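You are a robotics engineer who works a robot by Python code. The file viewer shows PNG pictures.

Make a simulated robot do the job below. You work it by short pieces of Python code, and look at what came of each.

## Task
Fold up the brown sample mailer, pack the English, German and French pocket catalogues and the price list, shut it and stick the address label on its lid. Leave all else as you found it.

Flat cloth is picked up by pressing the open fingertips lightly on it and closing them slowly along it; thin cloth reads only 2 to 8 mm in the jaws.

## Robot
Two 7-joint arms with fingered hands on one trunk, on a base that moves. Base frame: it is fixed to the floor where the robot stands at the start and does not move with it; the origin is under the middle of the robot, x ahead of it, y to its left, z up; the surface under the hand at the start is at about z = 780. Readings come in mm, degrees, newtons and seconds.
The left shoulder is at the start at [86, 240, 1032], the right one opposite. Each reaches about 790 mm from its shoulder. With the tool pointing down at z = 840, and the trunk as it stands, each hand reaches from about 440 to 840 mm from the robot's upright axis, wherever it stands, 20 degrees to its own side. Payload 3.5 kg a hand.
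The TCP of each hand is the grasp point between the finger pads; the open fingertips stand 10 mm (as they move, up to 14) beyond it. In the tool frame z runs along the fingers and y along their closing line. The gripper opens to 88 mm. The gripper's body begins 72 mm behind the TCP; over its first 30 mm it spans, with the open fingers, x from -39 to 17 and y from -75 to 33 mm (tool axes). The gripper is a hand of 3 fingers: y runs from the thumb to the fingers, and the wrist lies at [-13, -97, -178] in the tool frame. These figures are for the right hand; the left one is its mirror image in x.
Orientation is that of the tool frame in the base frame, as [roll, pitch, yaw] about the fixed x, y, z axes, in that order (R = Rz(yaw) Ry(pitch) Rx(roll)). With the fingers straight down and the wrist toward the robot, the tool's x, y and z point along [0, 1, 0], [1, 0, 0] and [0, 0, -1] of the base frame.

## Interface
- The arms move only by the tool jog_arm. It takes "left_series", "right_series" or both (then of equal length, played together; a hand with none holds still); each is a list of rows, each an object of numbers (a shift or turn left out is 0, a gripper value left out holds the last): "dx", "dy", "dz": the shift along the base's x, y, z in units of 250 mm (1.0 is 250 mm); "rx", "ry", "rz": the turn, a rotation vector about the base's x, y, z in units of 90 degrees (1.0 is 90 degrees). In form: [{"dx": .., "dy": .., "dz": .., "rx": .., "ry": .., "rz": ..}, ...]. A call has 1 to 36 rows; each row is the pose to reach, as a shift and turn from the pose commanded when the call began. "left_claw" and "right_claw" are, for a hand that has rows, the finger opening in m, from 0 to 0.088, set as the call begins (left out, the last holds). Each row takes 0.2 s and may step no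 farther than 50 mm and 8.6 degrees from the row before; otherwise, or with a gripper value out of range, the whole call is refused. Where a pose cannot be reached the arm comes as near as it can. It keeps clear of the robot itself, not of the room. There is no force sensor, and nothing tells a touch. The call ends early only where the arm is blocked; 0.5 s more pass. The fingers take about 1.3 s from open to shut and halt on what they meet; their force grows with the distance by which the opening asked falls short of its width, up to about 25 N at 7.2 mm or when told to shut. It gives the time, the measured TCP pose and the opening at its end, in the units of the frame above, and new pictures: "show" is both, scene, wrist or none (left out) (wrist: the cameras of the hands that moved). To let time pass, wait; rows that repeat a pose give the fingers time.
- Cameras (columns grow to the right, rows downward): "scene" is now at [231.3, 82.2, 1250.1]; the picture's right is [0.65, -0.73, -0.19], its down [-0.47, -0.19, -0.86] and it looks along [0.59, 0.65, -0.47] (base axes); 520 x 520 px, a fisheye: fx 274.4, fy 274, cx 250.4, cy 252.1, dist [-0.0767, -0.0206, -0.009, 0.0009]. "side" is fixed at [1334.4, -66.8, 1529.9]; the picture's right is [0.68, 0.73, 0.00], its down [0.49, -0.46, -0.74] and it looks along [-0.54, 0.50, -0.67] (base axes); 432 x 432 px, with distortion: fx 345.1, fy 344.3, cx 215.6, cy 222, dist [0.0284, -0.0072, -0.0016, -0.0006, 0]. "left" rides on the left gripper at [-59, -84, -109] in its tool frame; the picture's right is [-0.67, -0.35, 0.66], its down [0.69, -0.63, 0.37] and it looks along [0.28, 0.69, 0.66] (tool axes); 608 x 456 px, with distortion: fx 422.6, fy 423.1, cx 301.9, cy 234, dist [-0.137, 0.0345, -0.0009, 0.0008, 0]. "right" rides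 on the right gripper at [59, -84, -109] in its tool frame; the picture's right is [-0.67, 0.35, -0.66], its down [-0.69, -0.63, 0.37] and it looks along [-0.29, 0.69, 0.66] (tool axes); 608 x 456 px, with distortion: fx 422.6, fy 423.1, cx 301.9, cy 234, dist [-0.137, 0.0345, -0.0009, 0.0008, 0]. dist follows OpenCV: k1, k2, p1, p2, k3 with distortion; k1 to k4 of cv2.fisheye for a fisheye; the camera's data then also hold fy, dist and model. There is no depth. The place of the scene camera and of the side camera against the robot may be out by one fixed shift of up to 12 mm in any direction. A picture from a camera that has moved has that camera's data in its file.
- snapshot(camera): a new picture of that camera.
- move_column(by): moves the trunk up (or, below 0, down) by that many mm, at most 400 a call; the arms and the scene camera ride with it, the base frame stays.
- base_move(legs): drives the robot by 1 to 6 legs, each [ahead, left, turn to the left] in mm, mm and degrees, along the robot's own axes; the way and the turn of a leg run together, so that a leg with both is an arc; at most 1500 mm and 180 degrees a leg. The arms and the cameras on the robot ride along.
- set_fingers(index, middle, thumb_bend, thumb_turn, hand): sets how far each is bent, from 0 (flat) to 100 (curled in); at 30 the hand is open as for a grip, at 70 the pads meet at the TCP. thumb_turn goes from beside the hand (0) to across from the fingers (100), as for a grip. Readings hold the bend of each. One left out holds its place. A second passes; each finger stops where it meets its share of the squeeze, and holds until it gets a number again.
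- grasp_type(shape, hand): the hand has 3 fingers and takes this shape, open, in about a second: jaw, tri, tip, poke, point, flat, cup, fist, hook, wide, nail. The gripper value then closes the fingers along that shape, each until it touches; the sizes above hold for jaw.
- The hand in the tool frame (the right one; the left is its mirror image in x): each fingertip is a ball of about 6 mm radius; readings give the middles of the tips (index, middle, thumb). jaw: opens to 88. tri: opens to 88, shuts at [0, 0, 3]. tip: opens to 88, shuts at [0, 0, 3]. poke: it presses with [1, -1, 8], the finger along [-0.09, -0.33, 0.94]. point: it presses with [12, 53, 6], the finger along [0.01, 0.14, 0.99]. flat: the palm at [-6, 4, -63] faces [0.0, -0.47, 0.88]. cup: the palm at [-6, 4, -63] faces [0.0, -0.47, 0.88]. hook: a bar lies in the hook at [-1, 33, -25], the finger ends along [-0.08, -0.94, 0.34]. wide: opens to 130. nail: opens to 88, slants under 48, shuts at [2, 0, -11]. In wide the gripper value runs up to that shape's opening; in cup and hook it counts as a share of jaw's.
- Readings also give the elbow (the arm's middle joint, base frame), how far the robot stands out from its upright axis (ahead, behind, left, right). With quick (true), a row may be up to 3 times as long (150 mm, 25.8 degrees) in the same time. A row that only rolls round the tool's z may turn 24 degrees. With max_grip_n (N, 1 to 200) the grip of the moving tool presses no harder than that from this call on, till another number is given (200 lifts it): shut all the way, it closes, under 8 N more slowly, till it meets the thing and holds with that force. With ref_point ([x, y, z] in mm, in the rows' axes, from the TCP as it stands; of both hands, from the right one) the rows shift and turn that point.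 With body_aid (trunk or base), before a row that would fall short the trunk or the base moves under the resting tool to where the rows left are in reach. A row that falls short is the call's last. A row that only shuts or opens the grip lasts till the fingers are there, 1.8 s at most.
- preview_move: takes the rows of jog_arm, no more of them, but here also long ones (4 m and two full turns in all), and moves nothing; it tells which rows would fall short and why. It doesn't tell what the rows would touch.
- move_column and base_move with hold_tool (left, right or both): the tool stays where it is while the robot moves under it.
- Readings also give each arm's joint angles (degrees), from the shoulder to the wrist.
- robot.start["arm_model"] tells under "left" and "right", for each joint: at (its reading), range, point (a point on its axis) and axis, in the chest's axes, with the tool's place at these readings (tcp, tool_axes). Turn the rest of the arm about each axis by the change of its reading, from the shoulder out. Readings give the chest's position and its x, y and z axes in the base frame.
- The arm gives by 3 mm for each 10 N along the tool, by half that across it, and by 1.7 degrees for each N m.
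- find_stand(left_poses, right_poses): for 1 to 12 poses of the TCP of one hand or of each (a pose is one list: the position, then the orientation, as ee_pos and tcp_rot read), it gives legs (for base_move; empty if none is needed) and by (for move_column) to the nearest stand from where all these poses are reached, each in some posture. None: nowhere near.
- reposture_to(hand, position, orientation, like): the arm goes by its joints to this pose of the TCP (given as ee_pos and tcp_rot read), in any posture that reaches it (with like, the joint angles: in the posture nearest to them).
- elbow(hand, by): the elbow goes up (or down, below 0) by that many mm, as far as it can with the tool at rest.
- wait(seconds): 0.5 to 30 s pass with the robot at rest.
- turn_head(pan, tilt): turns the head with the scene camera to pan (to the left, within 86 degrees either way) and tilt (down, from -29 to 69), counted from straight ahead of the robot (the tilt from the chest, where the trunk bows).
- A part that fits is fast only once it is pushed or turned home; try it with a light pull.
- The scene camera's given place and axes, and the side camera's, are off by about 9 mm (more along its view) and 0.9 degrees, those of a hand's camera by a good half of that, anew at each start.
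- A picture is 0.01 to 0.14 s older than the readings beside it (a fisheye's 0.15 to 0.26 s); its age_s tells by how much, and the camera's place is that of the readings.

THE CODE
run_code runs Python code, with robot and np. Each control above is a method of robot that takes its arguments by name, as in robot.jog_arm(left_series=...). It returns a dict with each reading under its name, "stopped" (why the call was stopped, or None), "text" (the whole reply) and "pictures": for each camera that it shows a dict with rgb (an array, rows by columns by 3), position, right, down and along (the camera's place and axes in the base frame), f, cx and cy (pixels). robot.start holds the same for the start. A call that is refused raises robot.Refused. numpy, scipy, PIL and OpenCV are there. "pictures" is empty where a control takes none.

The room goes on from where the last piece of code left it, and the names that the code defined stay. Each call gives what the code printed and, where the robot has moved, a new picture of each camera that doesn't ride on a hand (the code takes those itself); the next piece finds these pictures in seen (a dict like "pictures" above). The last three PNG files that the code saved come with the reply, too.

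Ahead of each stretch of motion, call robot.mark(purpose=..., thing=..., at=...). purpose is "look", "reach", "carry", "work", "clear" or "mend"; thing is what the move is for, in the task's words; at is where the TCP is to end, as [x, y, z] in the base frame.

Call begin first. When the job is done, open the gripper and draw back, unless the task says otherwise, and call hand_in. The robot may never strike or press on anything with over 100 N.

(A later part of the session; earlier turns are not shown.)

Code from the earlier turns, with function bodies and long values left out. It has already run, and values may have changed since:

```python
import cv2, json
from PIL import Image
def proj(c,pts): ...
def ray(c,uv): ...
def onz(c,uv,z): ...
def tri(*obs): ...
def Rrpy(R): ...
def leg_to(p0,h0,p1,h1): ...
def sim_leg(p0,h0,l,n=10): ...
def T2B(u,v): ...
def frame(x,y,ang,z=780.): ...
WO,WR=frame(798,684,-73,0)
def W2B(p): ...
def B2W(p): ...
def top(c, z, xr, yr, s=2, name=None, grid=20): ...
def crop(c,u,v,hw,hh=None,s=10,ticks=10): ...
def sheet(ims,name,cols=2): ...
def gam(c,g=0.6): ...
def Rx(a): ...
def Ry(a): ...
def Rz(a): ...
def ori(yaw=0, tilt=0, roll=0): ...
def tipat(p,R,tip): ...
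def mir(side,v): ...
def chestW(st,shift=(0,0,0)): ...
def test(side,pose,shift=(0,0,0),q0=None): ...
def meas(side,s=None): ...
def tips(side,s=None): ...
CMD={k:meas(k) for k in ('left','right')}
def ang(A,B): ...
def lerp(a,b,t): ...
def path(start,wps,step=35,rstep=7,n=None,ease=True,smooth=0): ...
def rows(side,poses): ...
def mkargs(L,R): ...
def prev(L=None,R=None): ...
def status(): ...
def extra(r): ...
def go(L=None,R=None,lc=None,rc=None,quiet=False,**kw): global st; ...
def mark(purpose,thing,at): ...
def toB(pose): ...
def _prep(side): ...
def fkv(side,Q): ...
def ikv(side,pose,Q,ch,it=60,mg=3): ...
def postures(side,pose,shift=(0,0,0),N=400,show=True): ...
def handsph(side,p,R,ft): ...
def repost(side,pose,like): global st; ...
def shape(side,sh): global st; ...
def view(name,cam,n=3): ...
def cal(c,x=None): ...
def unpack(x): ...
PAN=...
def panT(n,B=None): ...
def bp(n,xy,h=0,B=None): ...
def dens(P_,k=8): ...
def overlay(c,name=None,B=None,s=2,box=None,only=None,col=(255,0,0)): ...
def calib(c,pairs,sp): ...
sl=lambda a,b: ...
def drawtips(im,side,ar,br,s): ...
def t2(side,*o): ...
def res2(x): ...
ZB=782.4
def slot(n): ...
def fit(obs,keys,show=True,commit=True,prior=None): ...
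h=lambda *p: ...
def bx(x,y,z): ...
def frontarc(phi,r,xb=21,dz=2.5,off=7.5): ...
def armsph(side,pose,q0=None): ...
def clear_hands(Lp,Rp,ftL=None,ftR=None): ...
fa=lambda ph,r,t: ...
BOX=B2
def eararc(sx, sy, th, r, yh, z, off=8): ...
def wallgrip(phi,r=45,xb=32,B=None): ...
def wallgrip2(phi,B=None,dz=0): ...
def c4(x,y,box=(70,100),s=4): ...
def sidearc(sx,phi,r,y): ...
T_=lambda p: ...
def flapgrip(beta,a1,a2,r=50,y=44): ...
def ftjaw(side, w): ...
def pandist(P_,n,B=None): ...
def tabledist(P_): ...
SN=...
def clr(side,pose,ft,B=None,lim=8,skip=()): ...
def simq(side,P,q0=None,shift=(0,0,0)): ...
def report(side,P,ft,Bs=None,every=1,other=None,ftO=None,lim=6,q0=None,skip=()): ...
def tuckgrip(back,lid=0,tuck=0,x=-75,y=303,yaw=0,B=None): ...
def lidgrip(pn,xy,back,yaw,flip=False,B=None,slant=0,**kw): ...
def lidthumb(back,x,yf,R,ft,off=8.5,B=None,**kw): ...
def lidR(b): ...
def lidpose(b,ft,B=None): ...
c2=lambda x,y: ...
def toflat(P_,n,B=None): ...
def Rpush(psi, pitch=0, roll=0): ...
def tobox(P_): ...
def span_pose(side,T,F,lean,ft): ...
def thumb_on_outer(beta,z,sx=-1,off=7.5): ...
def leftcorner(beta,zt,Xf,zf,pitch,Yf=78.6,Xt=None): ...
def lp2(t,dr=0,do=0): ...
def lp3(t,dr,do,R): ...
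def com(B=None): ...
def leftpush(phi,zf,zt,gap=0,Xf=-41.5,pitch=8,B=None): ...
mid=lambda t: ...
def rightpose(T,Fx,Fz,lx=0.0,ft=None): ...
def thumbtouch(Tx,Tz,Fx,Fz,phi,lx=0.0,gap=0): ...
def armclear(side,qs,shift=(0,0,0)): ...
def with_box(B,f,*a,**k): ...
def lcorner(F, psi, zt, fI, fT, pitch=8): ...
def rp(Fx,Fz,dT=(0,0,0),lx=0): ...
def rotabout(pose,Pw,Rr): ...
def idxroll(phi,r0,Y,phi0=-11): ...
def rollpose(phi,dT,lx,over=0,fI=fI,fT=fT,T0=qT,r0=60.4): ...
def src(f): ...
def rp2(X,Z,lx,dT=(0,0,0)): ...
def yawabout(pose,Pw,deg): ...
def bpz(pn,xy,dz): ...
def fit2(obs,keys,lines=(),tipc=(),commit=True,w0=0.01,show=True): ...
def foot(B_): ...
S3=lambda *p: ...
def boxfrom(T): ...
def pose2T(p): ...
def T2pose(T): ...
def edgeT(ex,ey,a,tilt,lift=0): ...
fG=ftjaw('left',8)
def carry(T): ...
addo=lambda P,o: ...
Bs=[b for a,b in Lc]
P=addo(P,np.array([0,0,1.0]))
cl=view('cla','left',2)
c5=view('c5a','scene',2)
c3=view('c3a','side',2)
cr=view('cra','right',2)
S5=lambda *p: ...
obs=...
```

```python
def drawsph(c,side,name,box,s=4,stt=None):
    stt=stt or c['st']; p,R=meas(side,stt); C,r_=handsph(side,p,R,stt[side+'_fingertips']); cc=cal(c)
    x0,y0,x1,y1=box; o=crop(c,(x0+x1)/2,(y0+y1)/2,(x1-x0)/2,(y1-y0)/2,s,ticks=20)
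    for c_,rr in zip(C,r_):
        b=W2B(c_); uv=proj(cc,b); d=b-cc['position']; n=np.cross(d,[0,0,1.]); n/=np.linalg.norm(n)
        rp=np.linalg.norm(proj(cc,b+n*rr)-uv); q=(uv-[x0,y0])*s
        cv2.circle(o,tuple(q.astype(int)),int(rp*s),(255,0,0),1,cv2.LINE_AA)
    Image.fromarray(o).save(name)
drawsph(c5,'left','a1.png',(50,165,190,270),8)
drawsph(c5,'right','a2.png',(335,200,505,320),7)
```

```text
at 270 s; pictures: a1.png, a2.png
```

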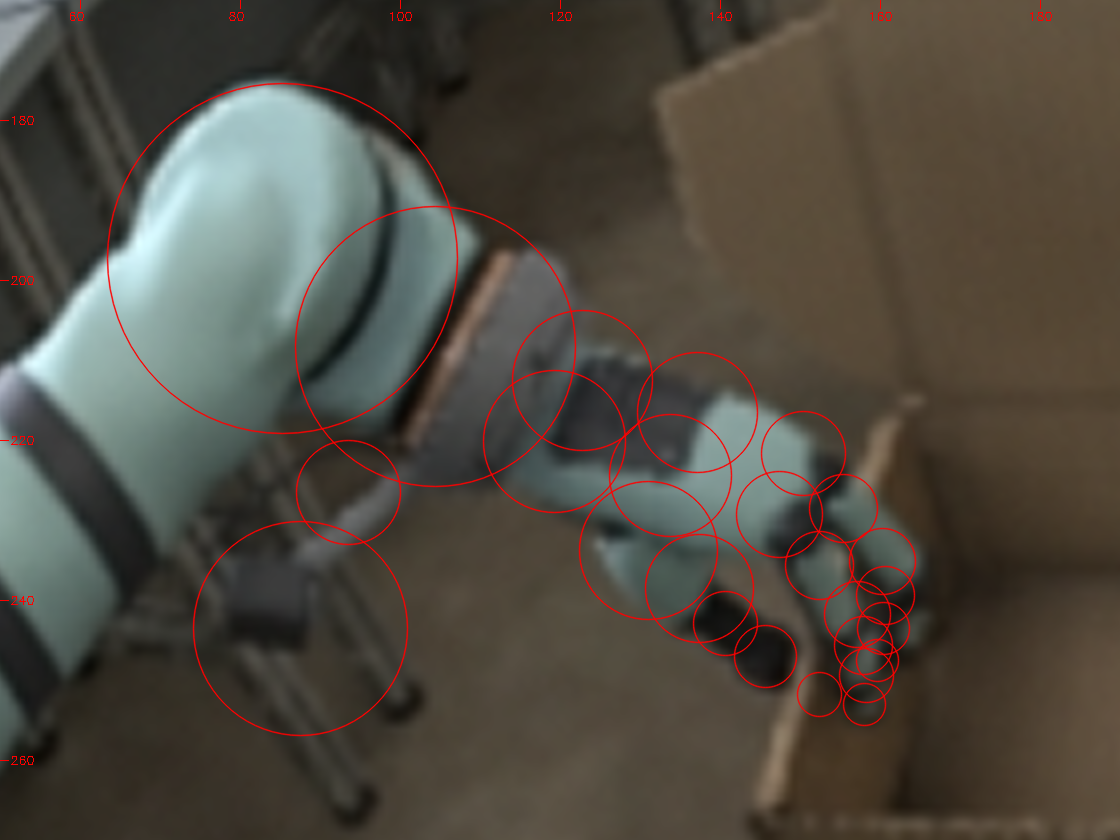

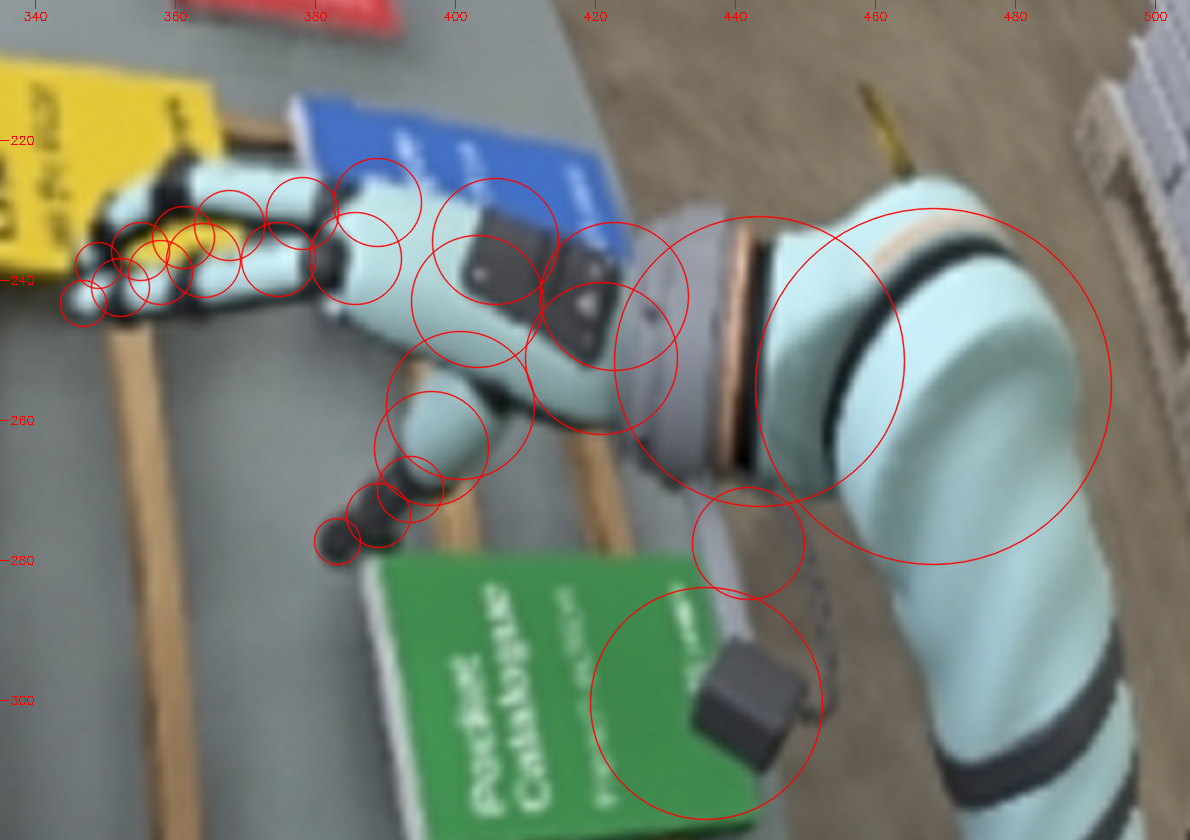

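```python
def toolray(c,side,uv):
    p,R=meas(side,c['st']); cc=cal(c); o=R.T@(B2W(cc['position'])-p); d=R.T@(WR.T@ray(cc,np.array(uv,float))); return o,d
def onx(c,side,uv,x):
    o,d=toolray(c,side,uv); return (o+d*(x-o[0])/d[0]).round(1)
print('tip',onx(cr,'right',h(637,425),5.1))
for nm,uv in (('dip',h(668,381)),('pip',h(716,354)),('mcp',h(900,285))):
    print(nm,[onx(cr,'right',uv,x).tolist() for x in (14,18,21)])
Image.fromarray(crop(gam(cl,0.6),270,230,150,120,4,ticks=20)).save('a1.png')
Image.fromarray(crop(gam(cr,0.6),195,40,50,40,10,ticks=10)).save('a2.png')
Image.fromarray(crop(gam(cr,0.6),380,200,100,80,5,ticks=20)).save('a3.png')
```

```text
tip [ 5.1 48.3  4.7]
dip [[14.0, 36.9, -17.7], [18.0, 25.4, -26.3], [21.0, 16.7, -32.7]]
pip [[14.0, 36.1, -30.1], [18.0, 24.6, -37.5], [21.0, 16.0, -43.0]]
mcp [[14.0, 21.6, -69.0], [18.0, 11.5, -72.7], [21.0, 3.9, -75.5]]
at 270 s; pictures: a1.png, a2.png, a3.png
```

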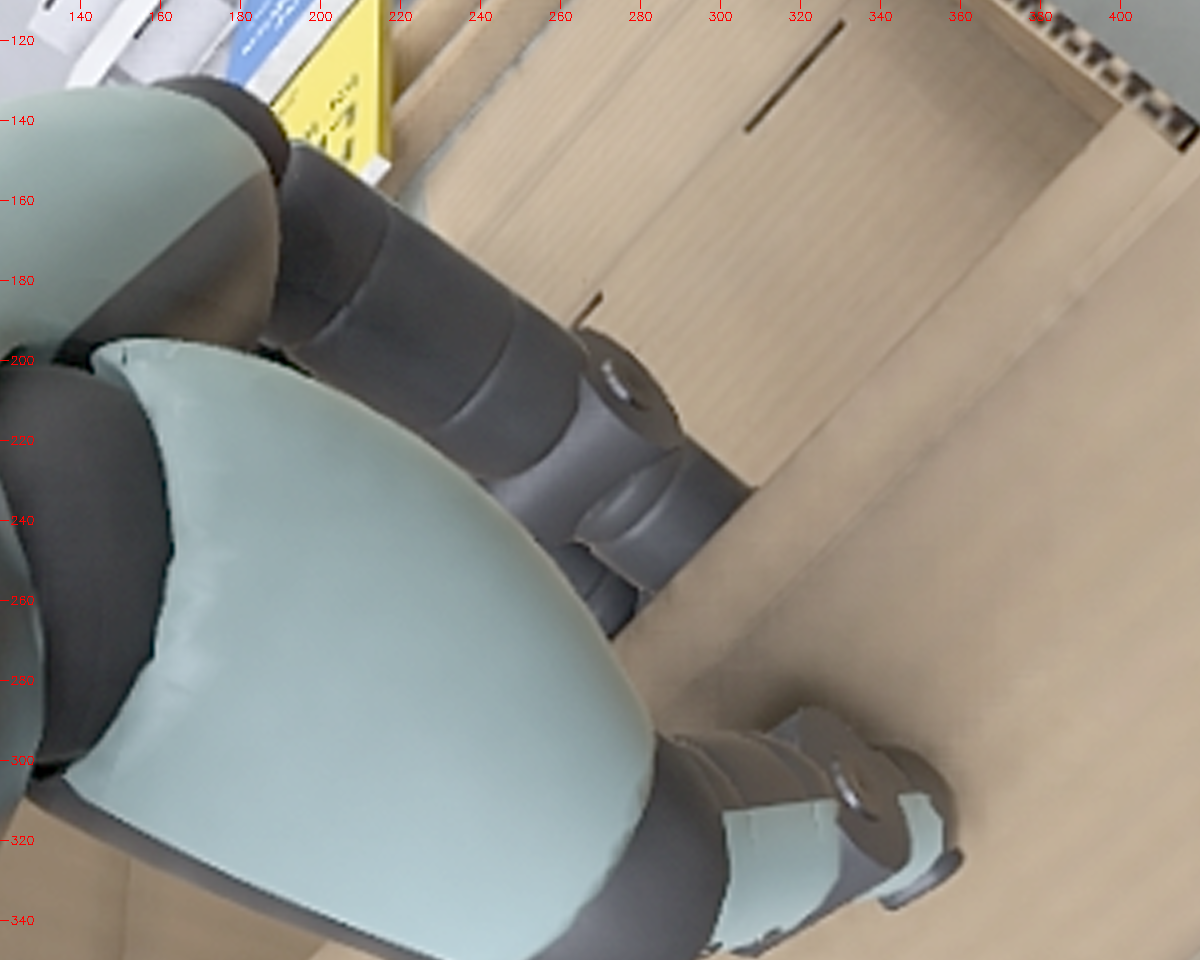

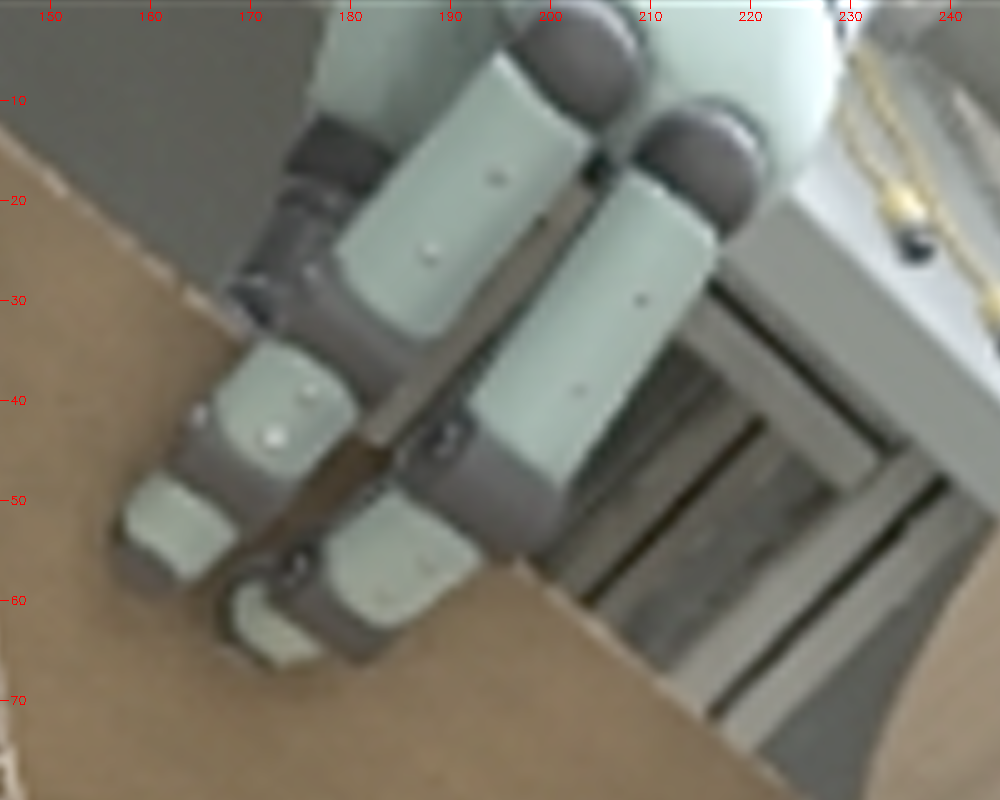

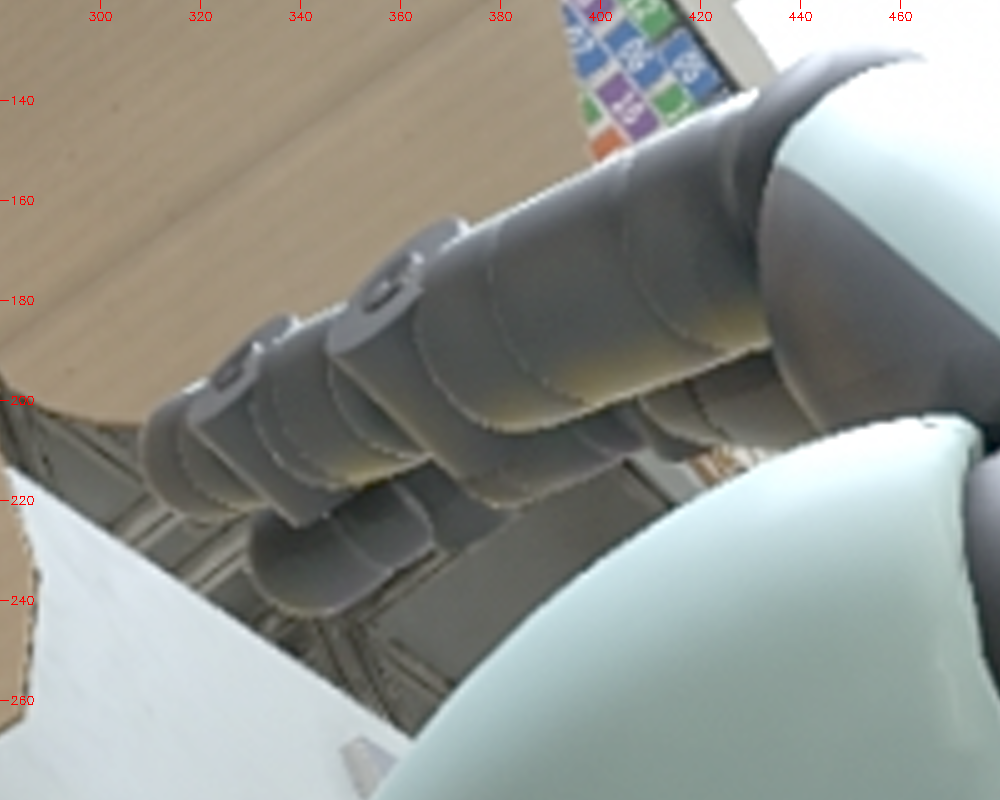

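```python
def intool(side,Pb,stt=None):
    p,R=meas(side,stt); return (R.T@(B2W(Pb)-p)).round(1)
p_,e_=tri((cal(cl),np.array([274.5,205.])),(cal(cr),np.array([176,27.]))); print('L idx pip hub',intool('left',p_),e_)
def onplane(c,side,uv,x): return onx(c,side,uv,x)
for nm,uv,x in (('idx dip hub',(165,41.5),-11),('idx pip hub',(176,27),-13),('idx mcp',(202.5,5),-6),('mid mcp',(215,16),15),('mid pip hub',(189.5,43.5),8),('mid dip hub',(174.5,56.5),5),('idx tip',(161.5,53.5),-5.1),('mid tip',(172.5,61),8.6)):
    print(nm,[onx(cr,'left',uv,x+d).tolist() for d in (-2,0,2)])
S7=lambda *p:np.array([335+p[0]/7,200+p[1]/7])
for nm,a,b in (('R idx pip',S7(195,283),(370,192)),('R idx dip',S7(125,295),(335,204)),('R idx tip',S7(83,303),(319,212)),('R th ip',S7(378,518),h(470,835))):
    p_,e_=tri((cal(c5),a),(cal(cr),np.array(b,float))); print(nm,intool('right',p_),np.round(e_,1))
```

```text
L idx pip hub [-14.5  14.9 -32.1] [0.7179195103925716, 0.7179195103925017]
idx dip hub [[-13.0, 13.2, -12.2], [-11.0, 7.3, -11.8], [-9.0, 1.4, -11.4]]
idx pip hub [[-15.0, 18.2, -32.7], [-13.0, 12.3, -32.5], [-11.0, 6.4, -32.3]]
idx mcp [[-8.0, 20.4, -69.8], [-6.0, 14.7, -70.1], [-4.0, 9.0, -70.3]]
mid mcp [[13.0, 14.7, -70.7], [15.0, 9.6, -70.9], [17.0, 4.5, -71.2]]
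mid pip hub [[6.0, 25.0, -28.5], [8.0, 19.8, -28.3], [10.0, 14.6, -28.2]]
mid dip hub [[3.0, 21.7, -6.3], [5.0, 16.4, -5.9], [7.0, 11.0, -5.4]]
idx tip [[-7.1, 11.2, 1.0], [-5.1, 5.4, 1.6], [-3.1, -0.3, 2.1]]
mid tip [[6.6, 15.8, -0.4], [8.6, 10.6, 0.1], [10.6, 5.3, 0.6]]
R idx pip [  6.1  36.9 -29.7] [0.6 0.6]
R idx dip [ 5.9 43.8 -9.2] [0.8 0.8]
R idx tip [ 5.1 47.9  3.6] [0.4 0.4]
R th ip [  4.3 -49.  -15.7] [3.5 3.5]
at 270 s; pictures: none, as the robot has not moved
```

```python
def handsph(side,p,R,ft):
    ft=np.array(ft,float); m=lambda v:mir(side,v)
    S=[(m([-13,-97,-178]),48),(m([-13,-66,-136]),38),(m([-22,-36,-106]),19),(m([0,-36,-106]),19),(m([-20,-6,-89]),16),(m([2,-6,-89]),16),
       (m([62,-92,-117]),24),(m([30,-80,-130]),14),(m([4,-27,-66]),19)]
    for k,mc,bul,dx in ((0,m([6,16,-71]),7,1),(1,m([-15,16,-71]),11,-4)):
        t=ft[k]; d=t-mc; n=np.array([0,d[2],-d[1]]); n/=np.linalg.norm(n); n=n*bul+m([dx,0,0]); pip=mc+d*0.55+n
        S+=[(mc,11),((mc+pip)/2,9),(pip,9),((pip*2+t)/3+n*.15,8),((pip+2*t)/3+n*.2,7.5),(t,6)]
    t=ft[2]; b=m([4,-27,-75]); d=t-b
    S+=[(b+d*0.35,15),(b+d*0.55+[0,-4,0],9),(b+d*0.78+[0,-3,0],8.5),(t,6.5)]
    return np.array([p+R@s[0] for s in S]),np.array([s[1] for s in S],float)
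def boxdist(P_,lo,hi): return np.linalg.norm(np.maximum(np.maximum(np.array(lo)-P_,P_-np.array(hi)),0),axis=1)
OBST={'bar1':((-280,-178,780),(110,-160,797)),'bar2':((-280,-250,780),(110,-226,797)),'bar3':((-285,-368,780),(110,-346,797)),'bar4':((-285,-440,780),(110,-416,797)),
      'yellow':((11,-292,796),(124,-139,802)),'blue':((0,-485,796),(114,-326,807)),'green':((-205,-475,796),(-92,-314,809))}
_clr0=clr
def clr(side,pose,ft,B=None,lim=8,skip=()):
    c,r=handsph(side,pose[0],pose[1],ft); o=[]
    for n in list(PAN)+['table']+list(OBST):
        if n in skip: continue
        d=(tabledist(c) if n=='table' else boxdist(c,*OBST[n]) if n in OBST else pandist(c,n,B))-r; i=d.argmin()
        if d[i]<lim: o.append(f'{n}:{SN[i]}:{d[i]:.0f}')
    return o
fS=ftjaw('right',0)
def Rb(yaw,tilt=0,roll=0): return ori(yaw+BOX['a']+90,tilt,roll)      # yaw as if the box stood at -90
def earpose(pn,th,r,z,R,ft=fS,side='right',gap=0):
    """hand pose whose tip cluster is at radius r along the ear, just touching its outer face"""
    B=dict(BOX); B[pn]=th; T=panT(pn,B); sy=1 if pn[1]=='b' else -1
    base=bp(pn,(108.2+r,sy*(71.3+z)),-1,B); base[2]=ZB+z; n=-T[:3,2].copy(); n[2]=0; n/=np.linalg.norm(n)
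    for off in np.arange(45,0,-0.5):
        p=base+n*off-R@np.array([0,0,3.]); c,rr=handsph(side,p,R,ft)
        if (pandist(c,pn,B)-rr).min()<=gap: break
    return (p,R),B
Bsave=dict(BOX)
# where the box will be
e1=bx(-110.2,0,-2.1); GT=np.linalg.inv(panT('base'))@pose2T(CMD['left'])
LA=[carry(edgeT(e1[0]+13*t,e1[1]+0.5*t,BOX['a']-6*t,0))[0] for t in (0.25,0.7,1)]
BOX.update(boxfrom(edgeT(e1[0]+13,e1[1]+0.5,-91,0))); print({k:round(BOX[k],1) for k in ('x','y','a')}, bp('inF',(254,66)).round())
f60=ftjaw('left',60); Rp=Rb(-90,-4)
PIN=tipat(bx(13,6,-2.5),Rp,(f60[0]+f60[1])/2); print((PIN[0]+f60@Rp.T).round(1))
up0=(LA[-1][0]+[0,-2,36],lerp(LA[-1],PIN,0.35)[1])
LB=[LA[-1]]+path(LA[-1],[up0,(PIN[0]+[0,6,92],Rp),(PIN[0]+[0,0,14],Rp),(PIN[0],Rp,9)],step=28,smooth=0.55)
report('left',LB,[fG,ftjaw('left',25),ftjaw('left',40)]+[f60]*20,lim=10,q0=simq('left',LA)[-1][0])
ths=[-7,8,25,43,62,81,100,118,135,149,158,162]
EB=[earpose('ebF',t,np.interp(t,[0,40,120],[57,52,50]),np.interp(t,[0,60,130],[38,42,46]),Rb(np.interp(t,[0,70,160],[88,84,52]),np.interp(t,[0,90,160],[38,28,20]),np.interp(t,[0,90,160],[0,0,0]))) for t in ths]
report('right',[a for a,b in EB],fS,[b for a,b in EB],other=[PIN],ftO=f60,lim=12,q0=[40,40,-20,100,100,-60,0])
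EF=[earpose('efF',t,50,46,Rb(np.interp(t,[0,70,160],[75,80,92]),np.interp(t,[0,90,160],[22,24,20]))) for t in ths]
report('right',[a for a,b in EF],fS,[dict(b,ebF=95) for a,b in EF],other=[PIN],ftO=f60,lim=12,q0=[40,40,-20,100,100,-60,0])
```

```text
{'x': np.float64(-57.9), 'y': np.float64(104.4), 'a': np.float64(-91.0)} [   4. -151.  782.]
[[-59.1  91.7 780.3]
 [-45.1  90.8 779.5]
 [-52.8 163.  785.5]]
0 [-70. 211. 832.] ['efN:m_tip:1', 'outN:t_tip:-1', 'spN:i3:2', 'inN:i_tip:0'] hands 362.0 [ 52.  56. -36.  70. 143. -97. -53.] err 0
1 [-70. 211. 845.] ['outN:t_tip:7', 'inN:i_tip:9'] hands 354.0 [ 53.  57. -37.  73. 143. -96. -50.] err 0
2 [-68. 203. 866.] [] hands 338.0 [ 56.  59. -38.  77. 140. -96. -45.] err 0
3 [-64. 180. 871.] ['spN:t_tip:9'] hands 310.0 [ 59.  58. -41.  80. 136. -94. -40.] err 0
4 [-58. 155. 874.] [] hands 284.0 [ 63.  55. -44.  81. 131. -93. -34.] err 0
5 [-54. 135. 870.] [] hands 265.0 [ 65.  53. -46.  81. 127. -92. -31.] err 0
6 [-53. 130. 847.] [] hands 264.0 [ 64.  51. -46.  80. 125. -90. -33.] err 0
7 [-53. 128. 821.] [] hands 268.0 [ 61.  49. -47.  78. 122. -88. -35.] err 0
8 [-53. 127. 800.] ['base:m_tip:6', 'table:m_tip:8'] hands 274.0 [ 60.  47. -47.  76. 120. -86. -38.] err 0
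9 [-53. 127. 789.] ['base:m_tip:-5', 'table:m_tip:-3'] hands 277.0 [ 59.  46. -47.  75. 119. -86. -39.] err 0
10 [-53. 127. 785.] ['base:i_tip:-6', 'table:i_tip:-6'] hands 278.0 [ 59.  46. -47.  74. 119. -85. -40.] err 0
0 [ 34. -62. 823.] ['ebF:i4:-0'] hands 143.0 [ 71.  13. -14.  19. 131. -89. -73.] err 0
1 [ 20. -65. 823.] ['ebF:i4:-0'] hands 139.0 [ 62.  16. -17.  39. 128. -84. -65.] err 0
2 [  4. -62. 825.] ['ebF:i4:-0'] hands 132.0 [ 57.  18. -20.  51. 124. -80. -58.] err 0
3 [-11. -55. 826.] ['ebF:i4:-0'] hands 122.0 [ 54.  20. -22.  60. 119. -75. -53.] err 0
4 [-25. -43. 827.] ['ebF:i4:-0'] hands 109.0 [ 52.  20. -25.  67. 114. -71. -47.] err 0
5 [-34. -28. 828.] ['ebF:i4:-0'] hands 93.0 [ 50.  21. -28.  75. 105. -64. -39.] err 0
6 [-38. -11. 829.] ['ebF:i4:-0'] hands 75.0 [ 50.  21. -32.  81.  91. -56. -26.] err 0
7 [-38.   4. 830.] ['ebF:m4:-0'] hands 61.0 [ 50.  21. -35.  84.  77. -53. -12.] err 0
8 [-34.  17. 831.] ['ebF:m4:-0'] hands 49.0 [ 51.  18. -36.  86.  65. -54.   1.] err 0
9 [-29.  27. 831.] ['ebF:m4:-0'] hands 39.0 [ 52.  15. -36.  85.  56. -56.  10.] err 0
10 [-24.  33. 831.] ['ebF:m4:-0'] hands 35.0 [ 52.  13. -36.  84.  52. -58.  15.] err 0
11 [-21.  36. 831.] ['back:m3:12', 'lid:m_pip:11', 'ebF:m4:-0'] hands 33.0 [ 53.  12. -36.  83.  51. -58.  16.] err 0
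0 [-158.  -50.  831.] ['efF:m4:-0'] hands 145.0 [ 36.  32. -35. 113.  80. -63.  -4.] err 0
1 [-147.  -56.  831.] ['efF:m4:-0'] hands 145.0 [ 37.  33. -34. 110.  83. -62.  -8.] err 0
2 [-131.  -59.  831.] ['efF:m4:-0'] hands 140.0 [ 39.  33. -34. 106.  88. -62. -13.] err 0
3 [-113.  -55.  831.] ['efF:m4:-0'] hands 131.0 [ 42.  32. -34. 101.  92. -62. -17.] err 0
4 [-95. -43. 831.] ['efF:m4:-0'] hands 116.0 [ 45.  29. -34.  95.  95. -63. -21.] err 0
5 [-84. -26. 831.] ['efF:i4:-0'] hands 97.0 [ 48.  26. -34.  89.  97. -63. -25.] err 0
6 [-79. -11. 831.] ['efF:i4:-0', 'ebF:m4:8'] hands 82.0 [ 51.  24. -35.  85. 100. -65. -28.] err 0
7 [-78.   4. 831.] ['efF:i4:-0', 'ebF:m4:11'] hands 67.0 [ 53.  22. -36.  82. 101. -67. -29.] err 0
8 [-83.  19. 831.] ['efF:i4:-0'] hands 53.0 [ 55.  20. -38.  80. 101. -68. -29.] err 0
9 [-90.  30. 831.] ['efF:i4:-0'] hands 44.0 [ 56.  19. -39.  79. 101. -69. -29.] err 0
10 [-96.  36. 831.] ['efF:i4:-0'] hands 41.0 [ 57.  18. -39.  79. 101. -69. -28.] err 0
11 [-99.  38. 831.] ['efF:i4:-0'] hands 41.0 [ 57.  18. -40.  79. 101. -69. -28.] err 0
at 270 s; pictures: none, as the robot has not moved
```

```python
def plan_ears():
    global EB,EF
    EB=[earpose('ebF',t,np.interp(t,[0,40,120],[56,52,50]),np.interp(t,[0,60,130],[40,42,46]),Rb(np.interp(t,[0,70,160],[76,74,52]),np.interp(t,[0,90,160],[30,26,20]))) for t in ths]
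    EF=[earpose('efF',t,50,46,Rb(np.interp(t,[0,70,160],[70,80,92]),np.interp(t,[0,90,160],[22,24,20]))) for t in ths]
plan_ears()
s0=EB[0][0]; pre=(s0[0]+[11,-2,0],s0[1]); pre2=(s0[0]+[10,-50,20],s0[1])
RA=path(CMD['right'],[((-40,-165,885),lerp(CMD['right'],s0,0.6)[1]),pre2,pre],step=24,smooth=0.6,n=len(LB))
report('right',RA+[a for a,b in EB[:4]],fS,[dict(BOX)]*len(RA)+[b for a,b in EB[:4]],other=LB,ftO=f60,lim=12)
BOXplan=dict(BOX); BOX.update(Bsave)
prev(L=LA+LB,R=[CMD['right']]*3+RA)
```

```text
0 [-119. -209.  911.] [] hands 371.0 [ 26.  49. -10. 119.  99. -66.  -6.] err 0
1 [ -97. -196.  904.] [] hands 352.0 [ 31.  46. -13. 113. 101. -66. -11.] err 0
2 [ -74. -184.  896.] [] hands 328.0 [ 35.  43. -15. 106. 103. -67. -16.] err 0
3 [ -52. -172.  889.] [] hands 290.0 [ 39.  40. -16.  98. 106. -68. -22.] err 0
4 [ -30. -159.  880.] [] hands 251.0 [ 42.  36. -17.  90. 108. -70. -27.] err 0
5 [ -10. -145.  870.] [] hands 218.0 [ 46.  33. -18.  82. 109. -71. -32.] err 0
6 [  11. -132.  860.] [] hands 203.0 [ 50.  29. -18.  73. 111. -72. -38.] err 0
7 [  31. -118.  850.] [] hands 194.0 [ 55.  25. -18.  62. 113. -73. -45.] err 0
8 [  42. -100.  840.] [] hands 180.0 [ 58.  22. -18.  54. 113. -73. -50.] err 0
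9 [ 43. -75. 830.] ['ebF:i4:11'] hands 158.0 [ 59.  18. -19.  51. 112. -71. -52.] err 0
10 [ 43. -63. 825.] ['ebF:t3:10'] hands 147.0 [ 60.  17. -19.  50. 111. -69. -53.] err 0
11 [ 32. -61. 825.] ['ebF:i4:-0'] hands 140.0 [ 57.  18. -20.  55. 109. -68. -50.] err 0
12 [ 19. -63. 825.] ['ebF:i4:-0'] hands 138.0 [ 54.  19. -21.  61. 108. -67. -46.] err 0
13 [  4. -61. 826.] ['ebF:i4:-0'] hands 131.0 [ 52.  21. -23.  68. 105. -66. -42.] err 0
14 [-11. -55. 826.] ['ebF:i4:-0'] hands 121.0 [ 50.  22. -24.  74. 101. -64. -37.] err 0
every row is in reach
left fingertips at the last pose, as now bent (base frame): [[894.0, 776.0, 782.0], [897.0, 763.0, 783.0], [910.0, 776.0, 785.0]]
right fingertips at the last pose, as now bent (base frame): [[793.0, 630.0, 846.0], [796.0, 616.0, 847.0], [708.0, 622.0, 799.0]]
at 272 s; pictures: scene, side
```

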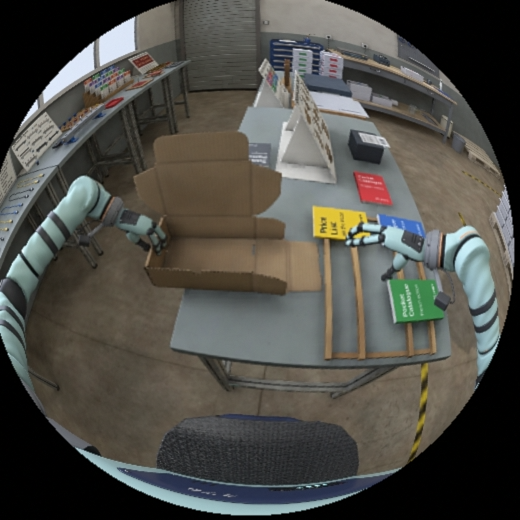

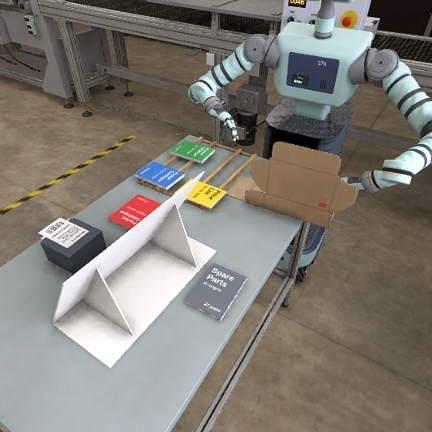

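```python
mark('carry','mailer',LA[-1][0])
r=go(L=LA)
BOX.update(BOXplan)
c5=view('c5a','scene',1); cr=view('cra','right',1)
overlay(cr,'a3.png',None,2)
```

```text
>> left joints allow a turn about the tool's z of: [60.0, -160.0]
left tcp [-70.  208.9 832.7] off [-0.2 -2.5  0.8] ang 0.3 w 1.8 q [ 52.  56. -36.  72. 143. -96. -53.] elbow [-336.  393. 1006.]
    tips [[-75.9, 203.5, 829.9], [-62.4, 201.3, 831.2], [-70.3, 217.0, 828.6]] tool [[-5.6, 5.1, 3.8], [8.0, 6.7, 2.9], [-0.8, -8.7, 2.5]] [68.0, 69.0, 67.0, 100.0]
right tcp [-130.5 -214.6  915.5] off [-0.5  0.4  0.5] ang 0.2 w 80.0 q [ 24.  51.  -8. 123.  98. -66.  -3.] elbow [-422. -518.  931.]
    tips [[-112.5, -173.3, 932.8], [-99.7, -179.0, 933.1], [-152.8, -253.9, 893.1]] tool [[5.1, 47.9, 3.1], [-8.8, 49.4, 3.4], [-0.3, -50.4, 1.4]] [31.0, 30.0, 36.0, 97.0]
at 274 s; pictures: scene, side, a3.png
```

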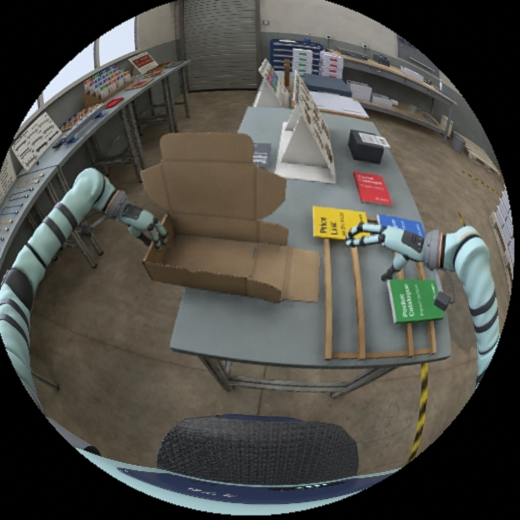

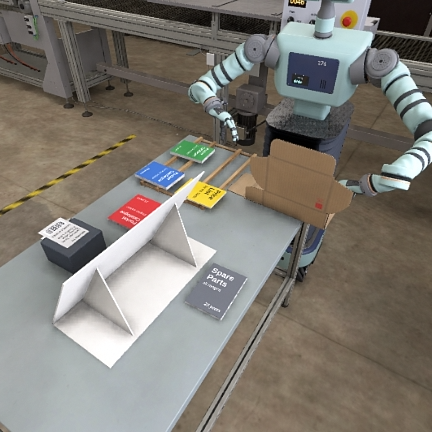

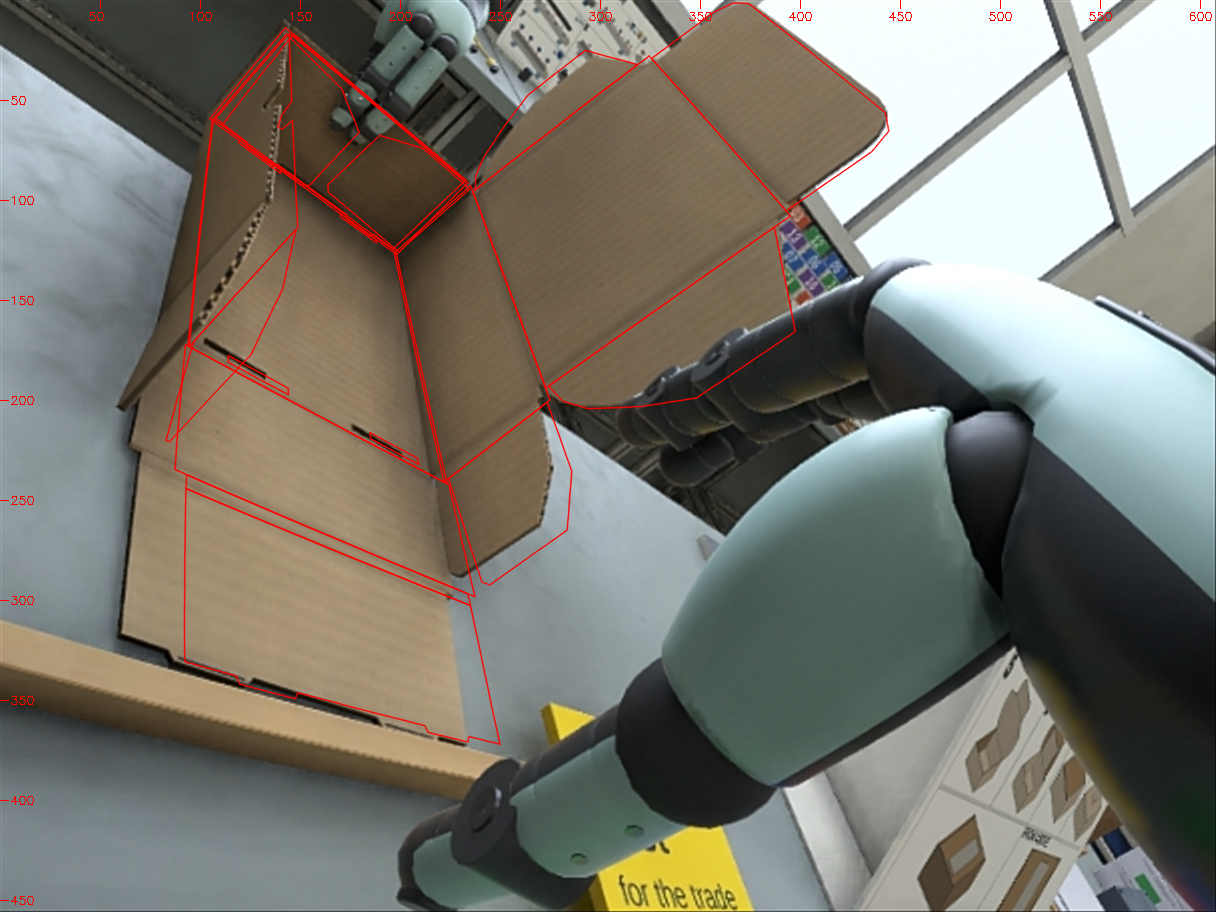

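```python
obs=[(cr,('inF',(254.2,66),0),h(467,742)),(cr,('inF',(254.2,-66),0),h(122,633)),(cr,('outF',(179.7,72.5),0),h(452,597)),(cr,('outF',(179.7,-72.5),0),h(131,443)),
(cr,('base',(104.3,-53),0),h(206,340)),(cr,('base',(104.3,-23),0),h(265,375)),(cr,('base',(104.3,23),0),h(353,427)),(cr,('base',(104.3,53),0),h(401,454)),
(cr,('efF',(171,-74.5),-1),h(121,409)),(cr,('ebF',(171,74.5),0),h(463,577)),(cr,('ebF',(174.7,124),0),h(541,524)),(cr,('back',(108.2,141.3),0),h(539,390)),
(cr,('front',(108.2,-140.5),-1),h(268,200)),(cr,('lid',(99.5,280.8),0),h(787,206)),(cr,('outN',(-109.7,-72.5),-1),h(212,117))]
fit2(obs,['x','y','a','back','lid','front','efF','ebF'])
def planpin():
    global Rp,PIN,LB
    Rp=Rb(-90,-4); PIN=tipat(bx(13,6,-2.5),Rp,(f60[0]+f60[1])/2); PIN=(PIN[0]+[0,1.5,0],Rp)
    c0=CMD['left']; up0=(c0[0]+[0,-2,36],lerp(c0,PIN,0.35)[1])
    LB=[c0]+path(c0,[up0,(PIN[0]+[0,6,93],Rp),(PIN[0]+[0,0,14],Rp),(PIN[0],Rp,9)],step=28,smooth=0.5)
planpin(); print((PIN[0]+f60@Rp.T).round(1))
report('left',LB,[fG,ftjaw('left',25),ftjaw('left',40)]+[f60]*20,lim=10)
ths[0]=-6
plan_ears()
s0=EB[0][0]; nb=Rz(BOX['a'])@[0,1,0]; xb=Rz(BOX['a'])@[1,0,0]
pre=(s0[0]+12*nb+2*xb,s0[1]); pre2=(s0[0]+11*nb+50*xb+[0,0,20],s0[1])
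RA=path(CMD['right'],[((-48,-165,885),lerp(CMD['right'],s0,0.6)[1]),pre2,pre],step=24,smooth=0.6,n=len(LB))
report('right',RA[-4:],fS,other=LB[-4:],ftO=f60,lim=12)
```

```text
{'x': -63.1, 'y': 104.5, 'a': -94.2, 'back': 87.3, 'lid': -4.6, 'front': 89.8, 'efF': -8.1, 'ebF': -6.0} resid [[-0.8, 0.4], [0.0, -0.9], [-0.4, -2.1], [1.7, -0.4], [-0.5, 0.8], [0.8, 1.4], [-0.7, 0.2], [0.2, 1.1], [-0.2, 0.3], [-2.0, 0.6], [1.9, -0.3], [-2.2, 1.5], [-0.4, 0.6], [-1.4, 0.8], [-0.4, -0.4]] []
[[-65.   93.4 780.3]
 [-51.1  91.7 779.5]
 [-54.9 164.3 785.5]]
0 [-70. 211. 832.] ['efN:m_tip:1', 'outN:t_tip:-1', 'spN:i3:3', 'inN:m_tip:1'] hands 362.0 [ 52.  56. -36.  70. 143. -97. -53.] err 0
1 [-70. 211. 845.] ['outN:t_tip:6'] hands 353.0 [ 53.  57. -36.  73. 143. -97. -51.] err 0
2 [-69. 204. 866.] [] hands 338.0 [ 57.  59. -38.  77. 141. -97. -45.] err 0
3 [-65. 181. 872.] ['spN:t_tip:9'] hands 309.0 [ 60.  57. -41.  79. 137. -95. -41.] err 0
4 [-61. 155. 875.] [] hands 282.0 [ 63.  55. -44.  81. 133. -95. -36.] err 0
5 [-58. 135. 871.] [] hands 263.0 [ 65.  52. -46.  81. 129. -94. -33.] err 0
6 [-58. 132. 847.] [] hands 263.0 [ 63.  51. -46.  80. 126. -92. -35.] err 0
7 [-58. 130. 821.] [] hands 268.0 [ 61.  49. -46.  78. 124. -90. -37.] err 0
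8 [-58. 128. 799.] ['base:m_tip:5', 'table:m_tip:7'] hands 274.0 [ 60.  47. -46.  76. 122. -89. -40.] err 0
9 [-58. 128. 789.] ['base:m_tip:-5', 'table:m_tip:-3'] hands 277.0 [ 59.  46. -47.  75. 121. -88. -41.] err 0
10 [-58. 128. 785.] ['base:i_tip:-6', 'table:i_tip:-6'] hands 279.0 [ 59.  46. -47.  74. 120. -88. -42.] err 0
0 [  16. -121.  849.] [] hands 194.0 [ 50.  27. -19.  71. 109. -69. -40.] err 0
1 [  25. -103.  839.] [] hands 179.0 [ 52.  24. -20.  66. 109. -68. -44.] err 0
2 [ 27. -80. 830.] ['ebF:i4:11'] hands 159.0 [ 53.  21. -21.  63. 107. -66. -45.] err 0
3 [ 28. -69. 825.] ['ebF:t3:11'] hands 149.0 [ 54.  20. -21.  61. 106. -65. -46.] err 0
at 274 s; pictures: none, as the robot has not moved
```

```python
mark('reach','floor and back ear of the mailer',RA[-1][0])
r=go(L=LB,R=RA,lc=60,rc=0)
cl=view('cla','left',2); c5=view('c5a','scene',1); c3=view('c3a','side',1); cr=view('cra','right',2)
overlay(c5,'a1.png',None,5,(120,110,340,340))
overlay(cl,'a2.png',None,2)
overlay(cr,'a3.png',None,2)
```

```text
>> left joints allow a turn about the tool's z of: [190.0, -200.0]
  >> right joints allow a turn about the tool's z of: [120.0, -40.0]
left tcp [-57.5 126.5 802.6] off [-0.  -1.5 17.6] ang 1.4 w 62.3 q [ 60.  47. -47.  77. 120. -89. -38.] elbow [-292.  343. 1000.]
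    tips [[-64.4, 97.7, 796.5], [-50.6, 96.2, 796.8], [-56.1, 177.1, 805.9]] tool [[-5.0, 29.7, 3.3], [8.9, 30.2, 3.1], [-1.9, -50.6, 1.4]] [49.0, 48.0, 36.0, 98.0]
right tcp [ 24.9 -67.9 825.2] off [-3.3  0.7  0.2] ang 0.2 w 44.5 q [ 53.  19. -20.  62. 105. -65. -46.] elbow [-283. -338.  920.]
    tips [[33.5, -26.5, 845.9], [37.9, -58.7, 829.5], [20.3, -88.9, 809.3]] tool [[4.7, 46.7, 3.1], [-9.5, 13.1, 2.7], [-2.1, -26.5, 3.0]] [32.0, 64.0, 51.0, 100.0]
at 277 s; pictures: scene, side, a1.png, a2.png, a3.png
```

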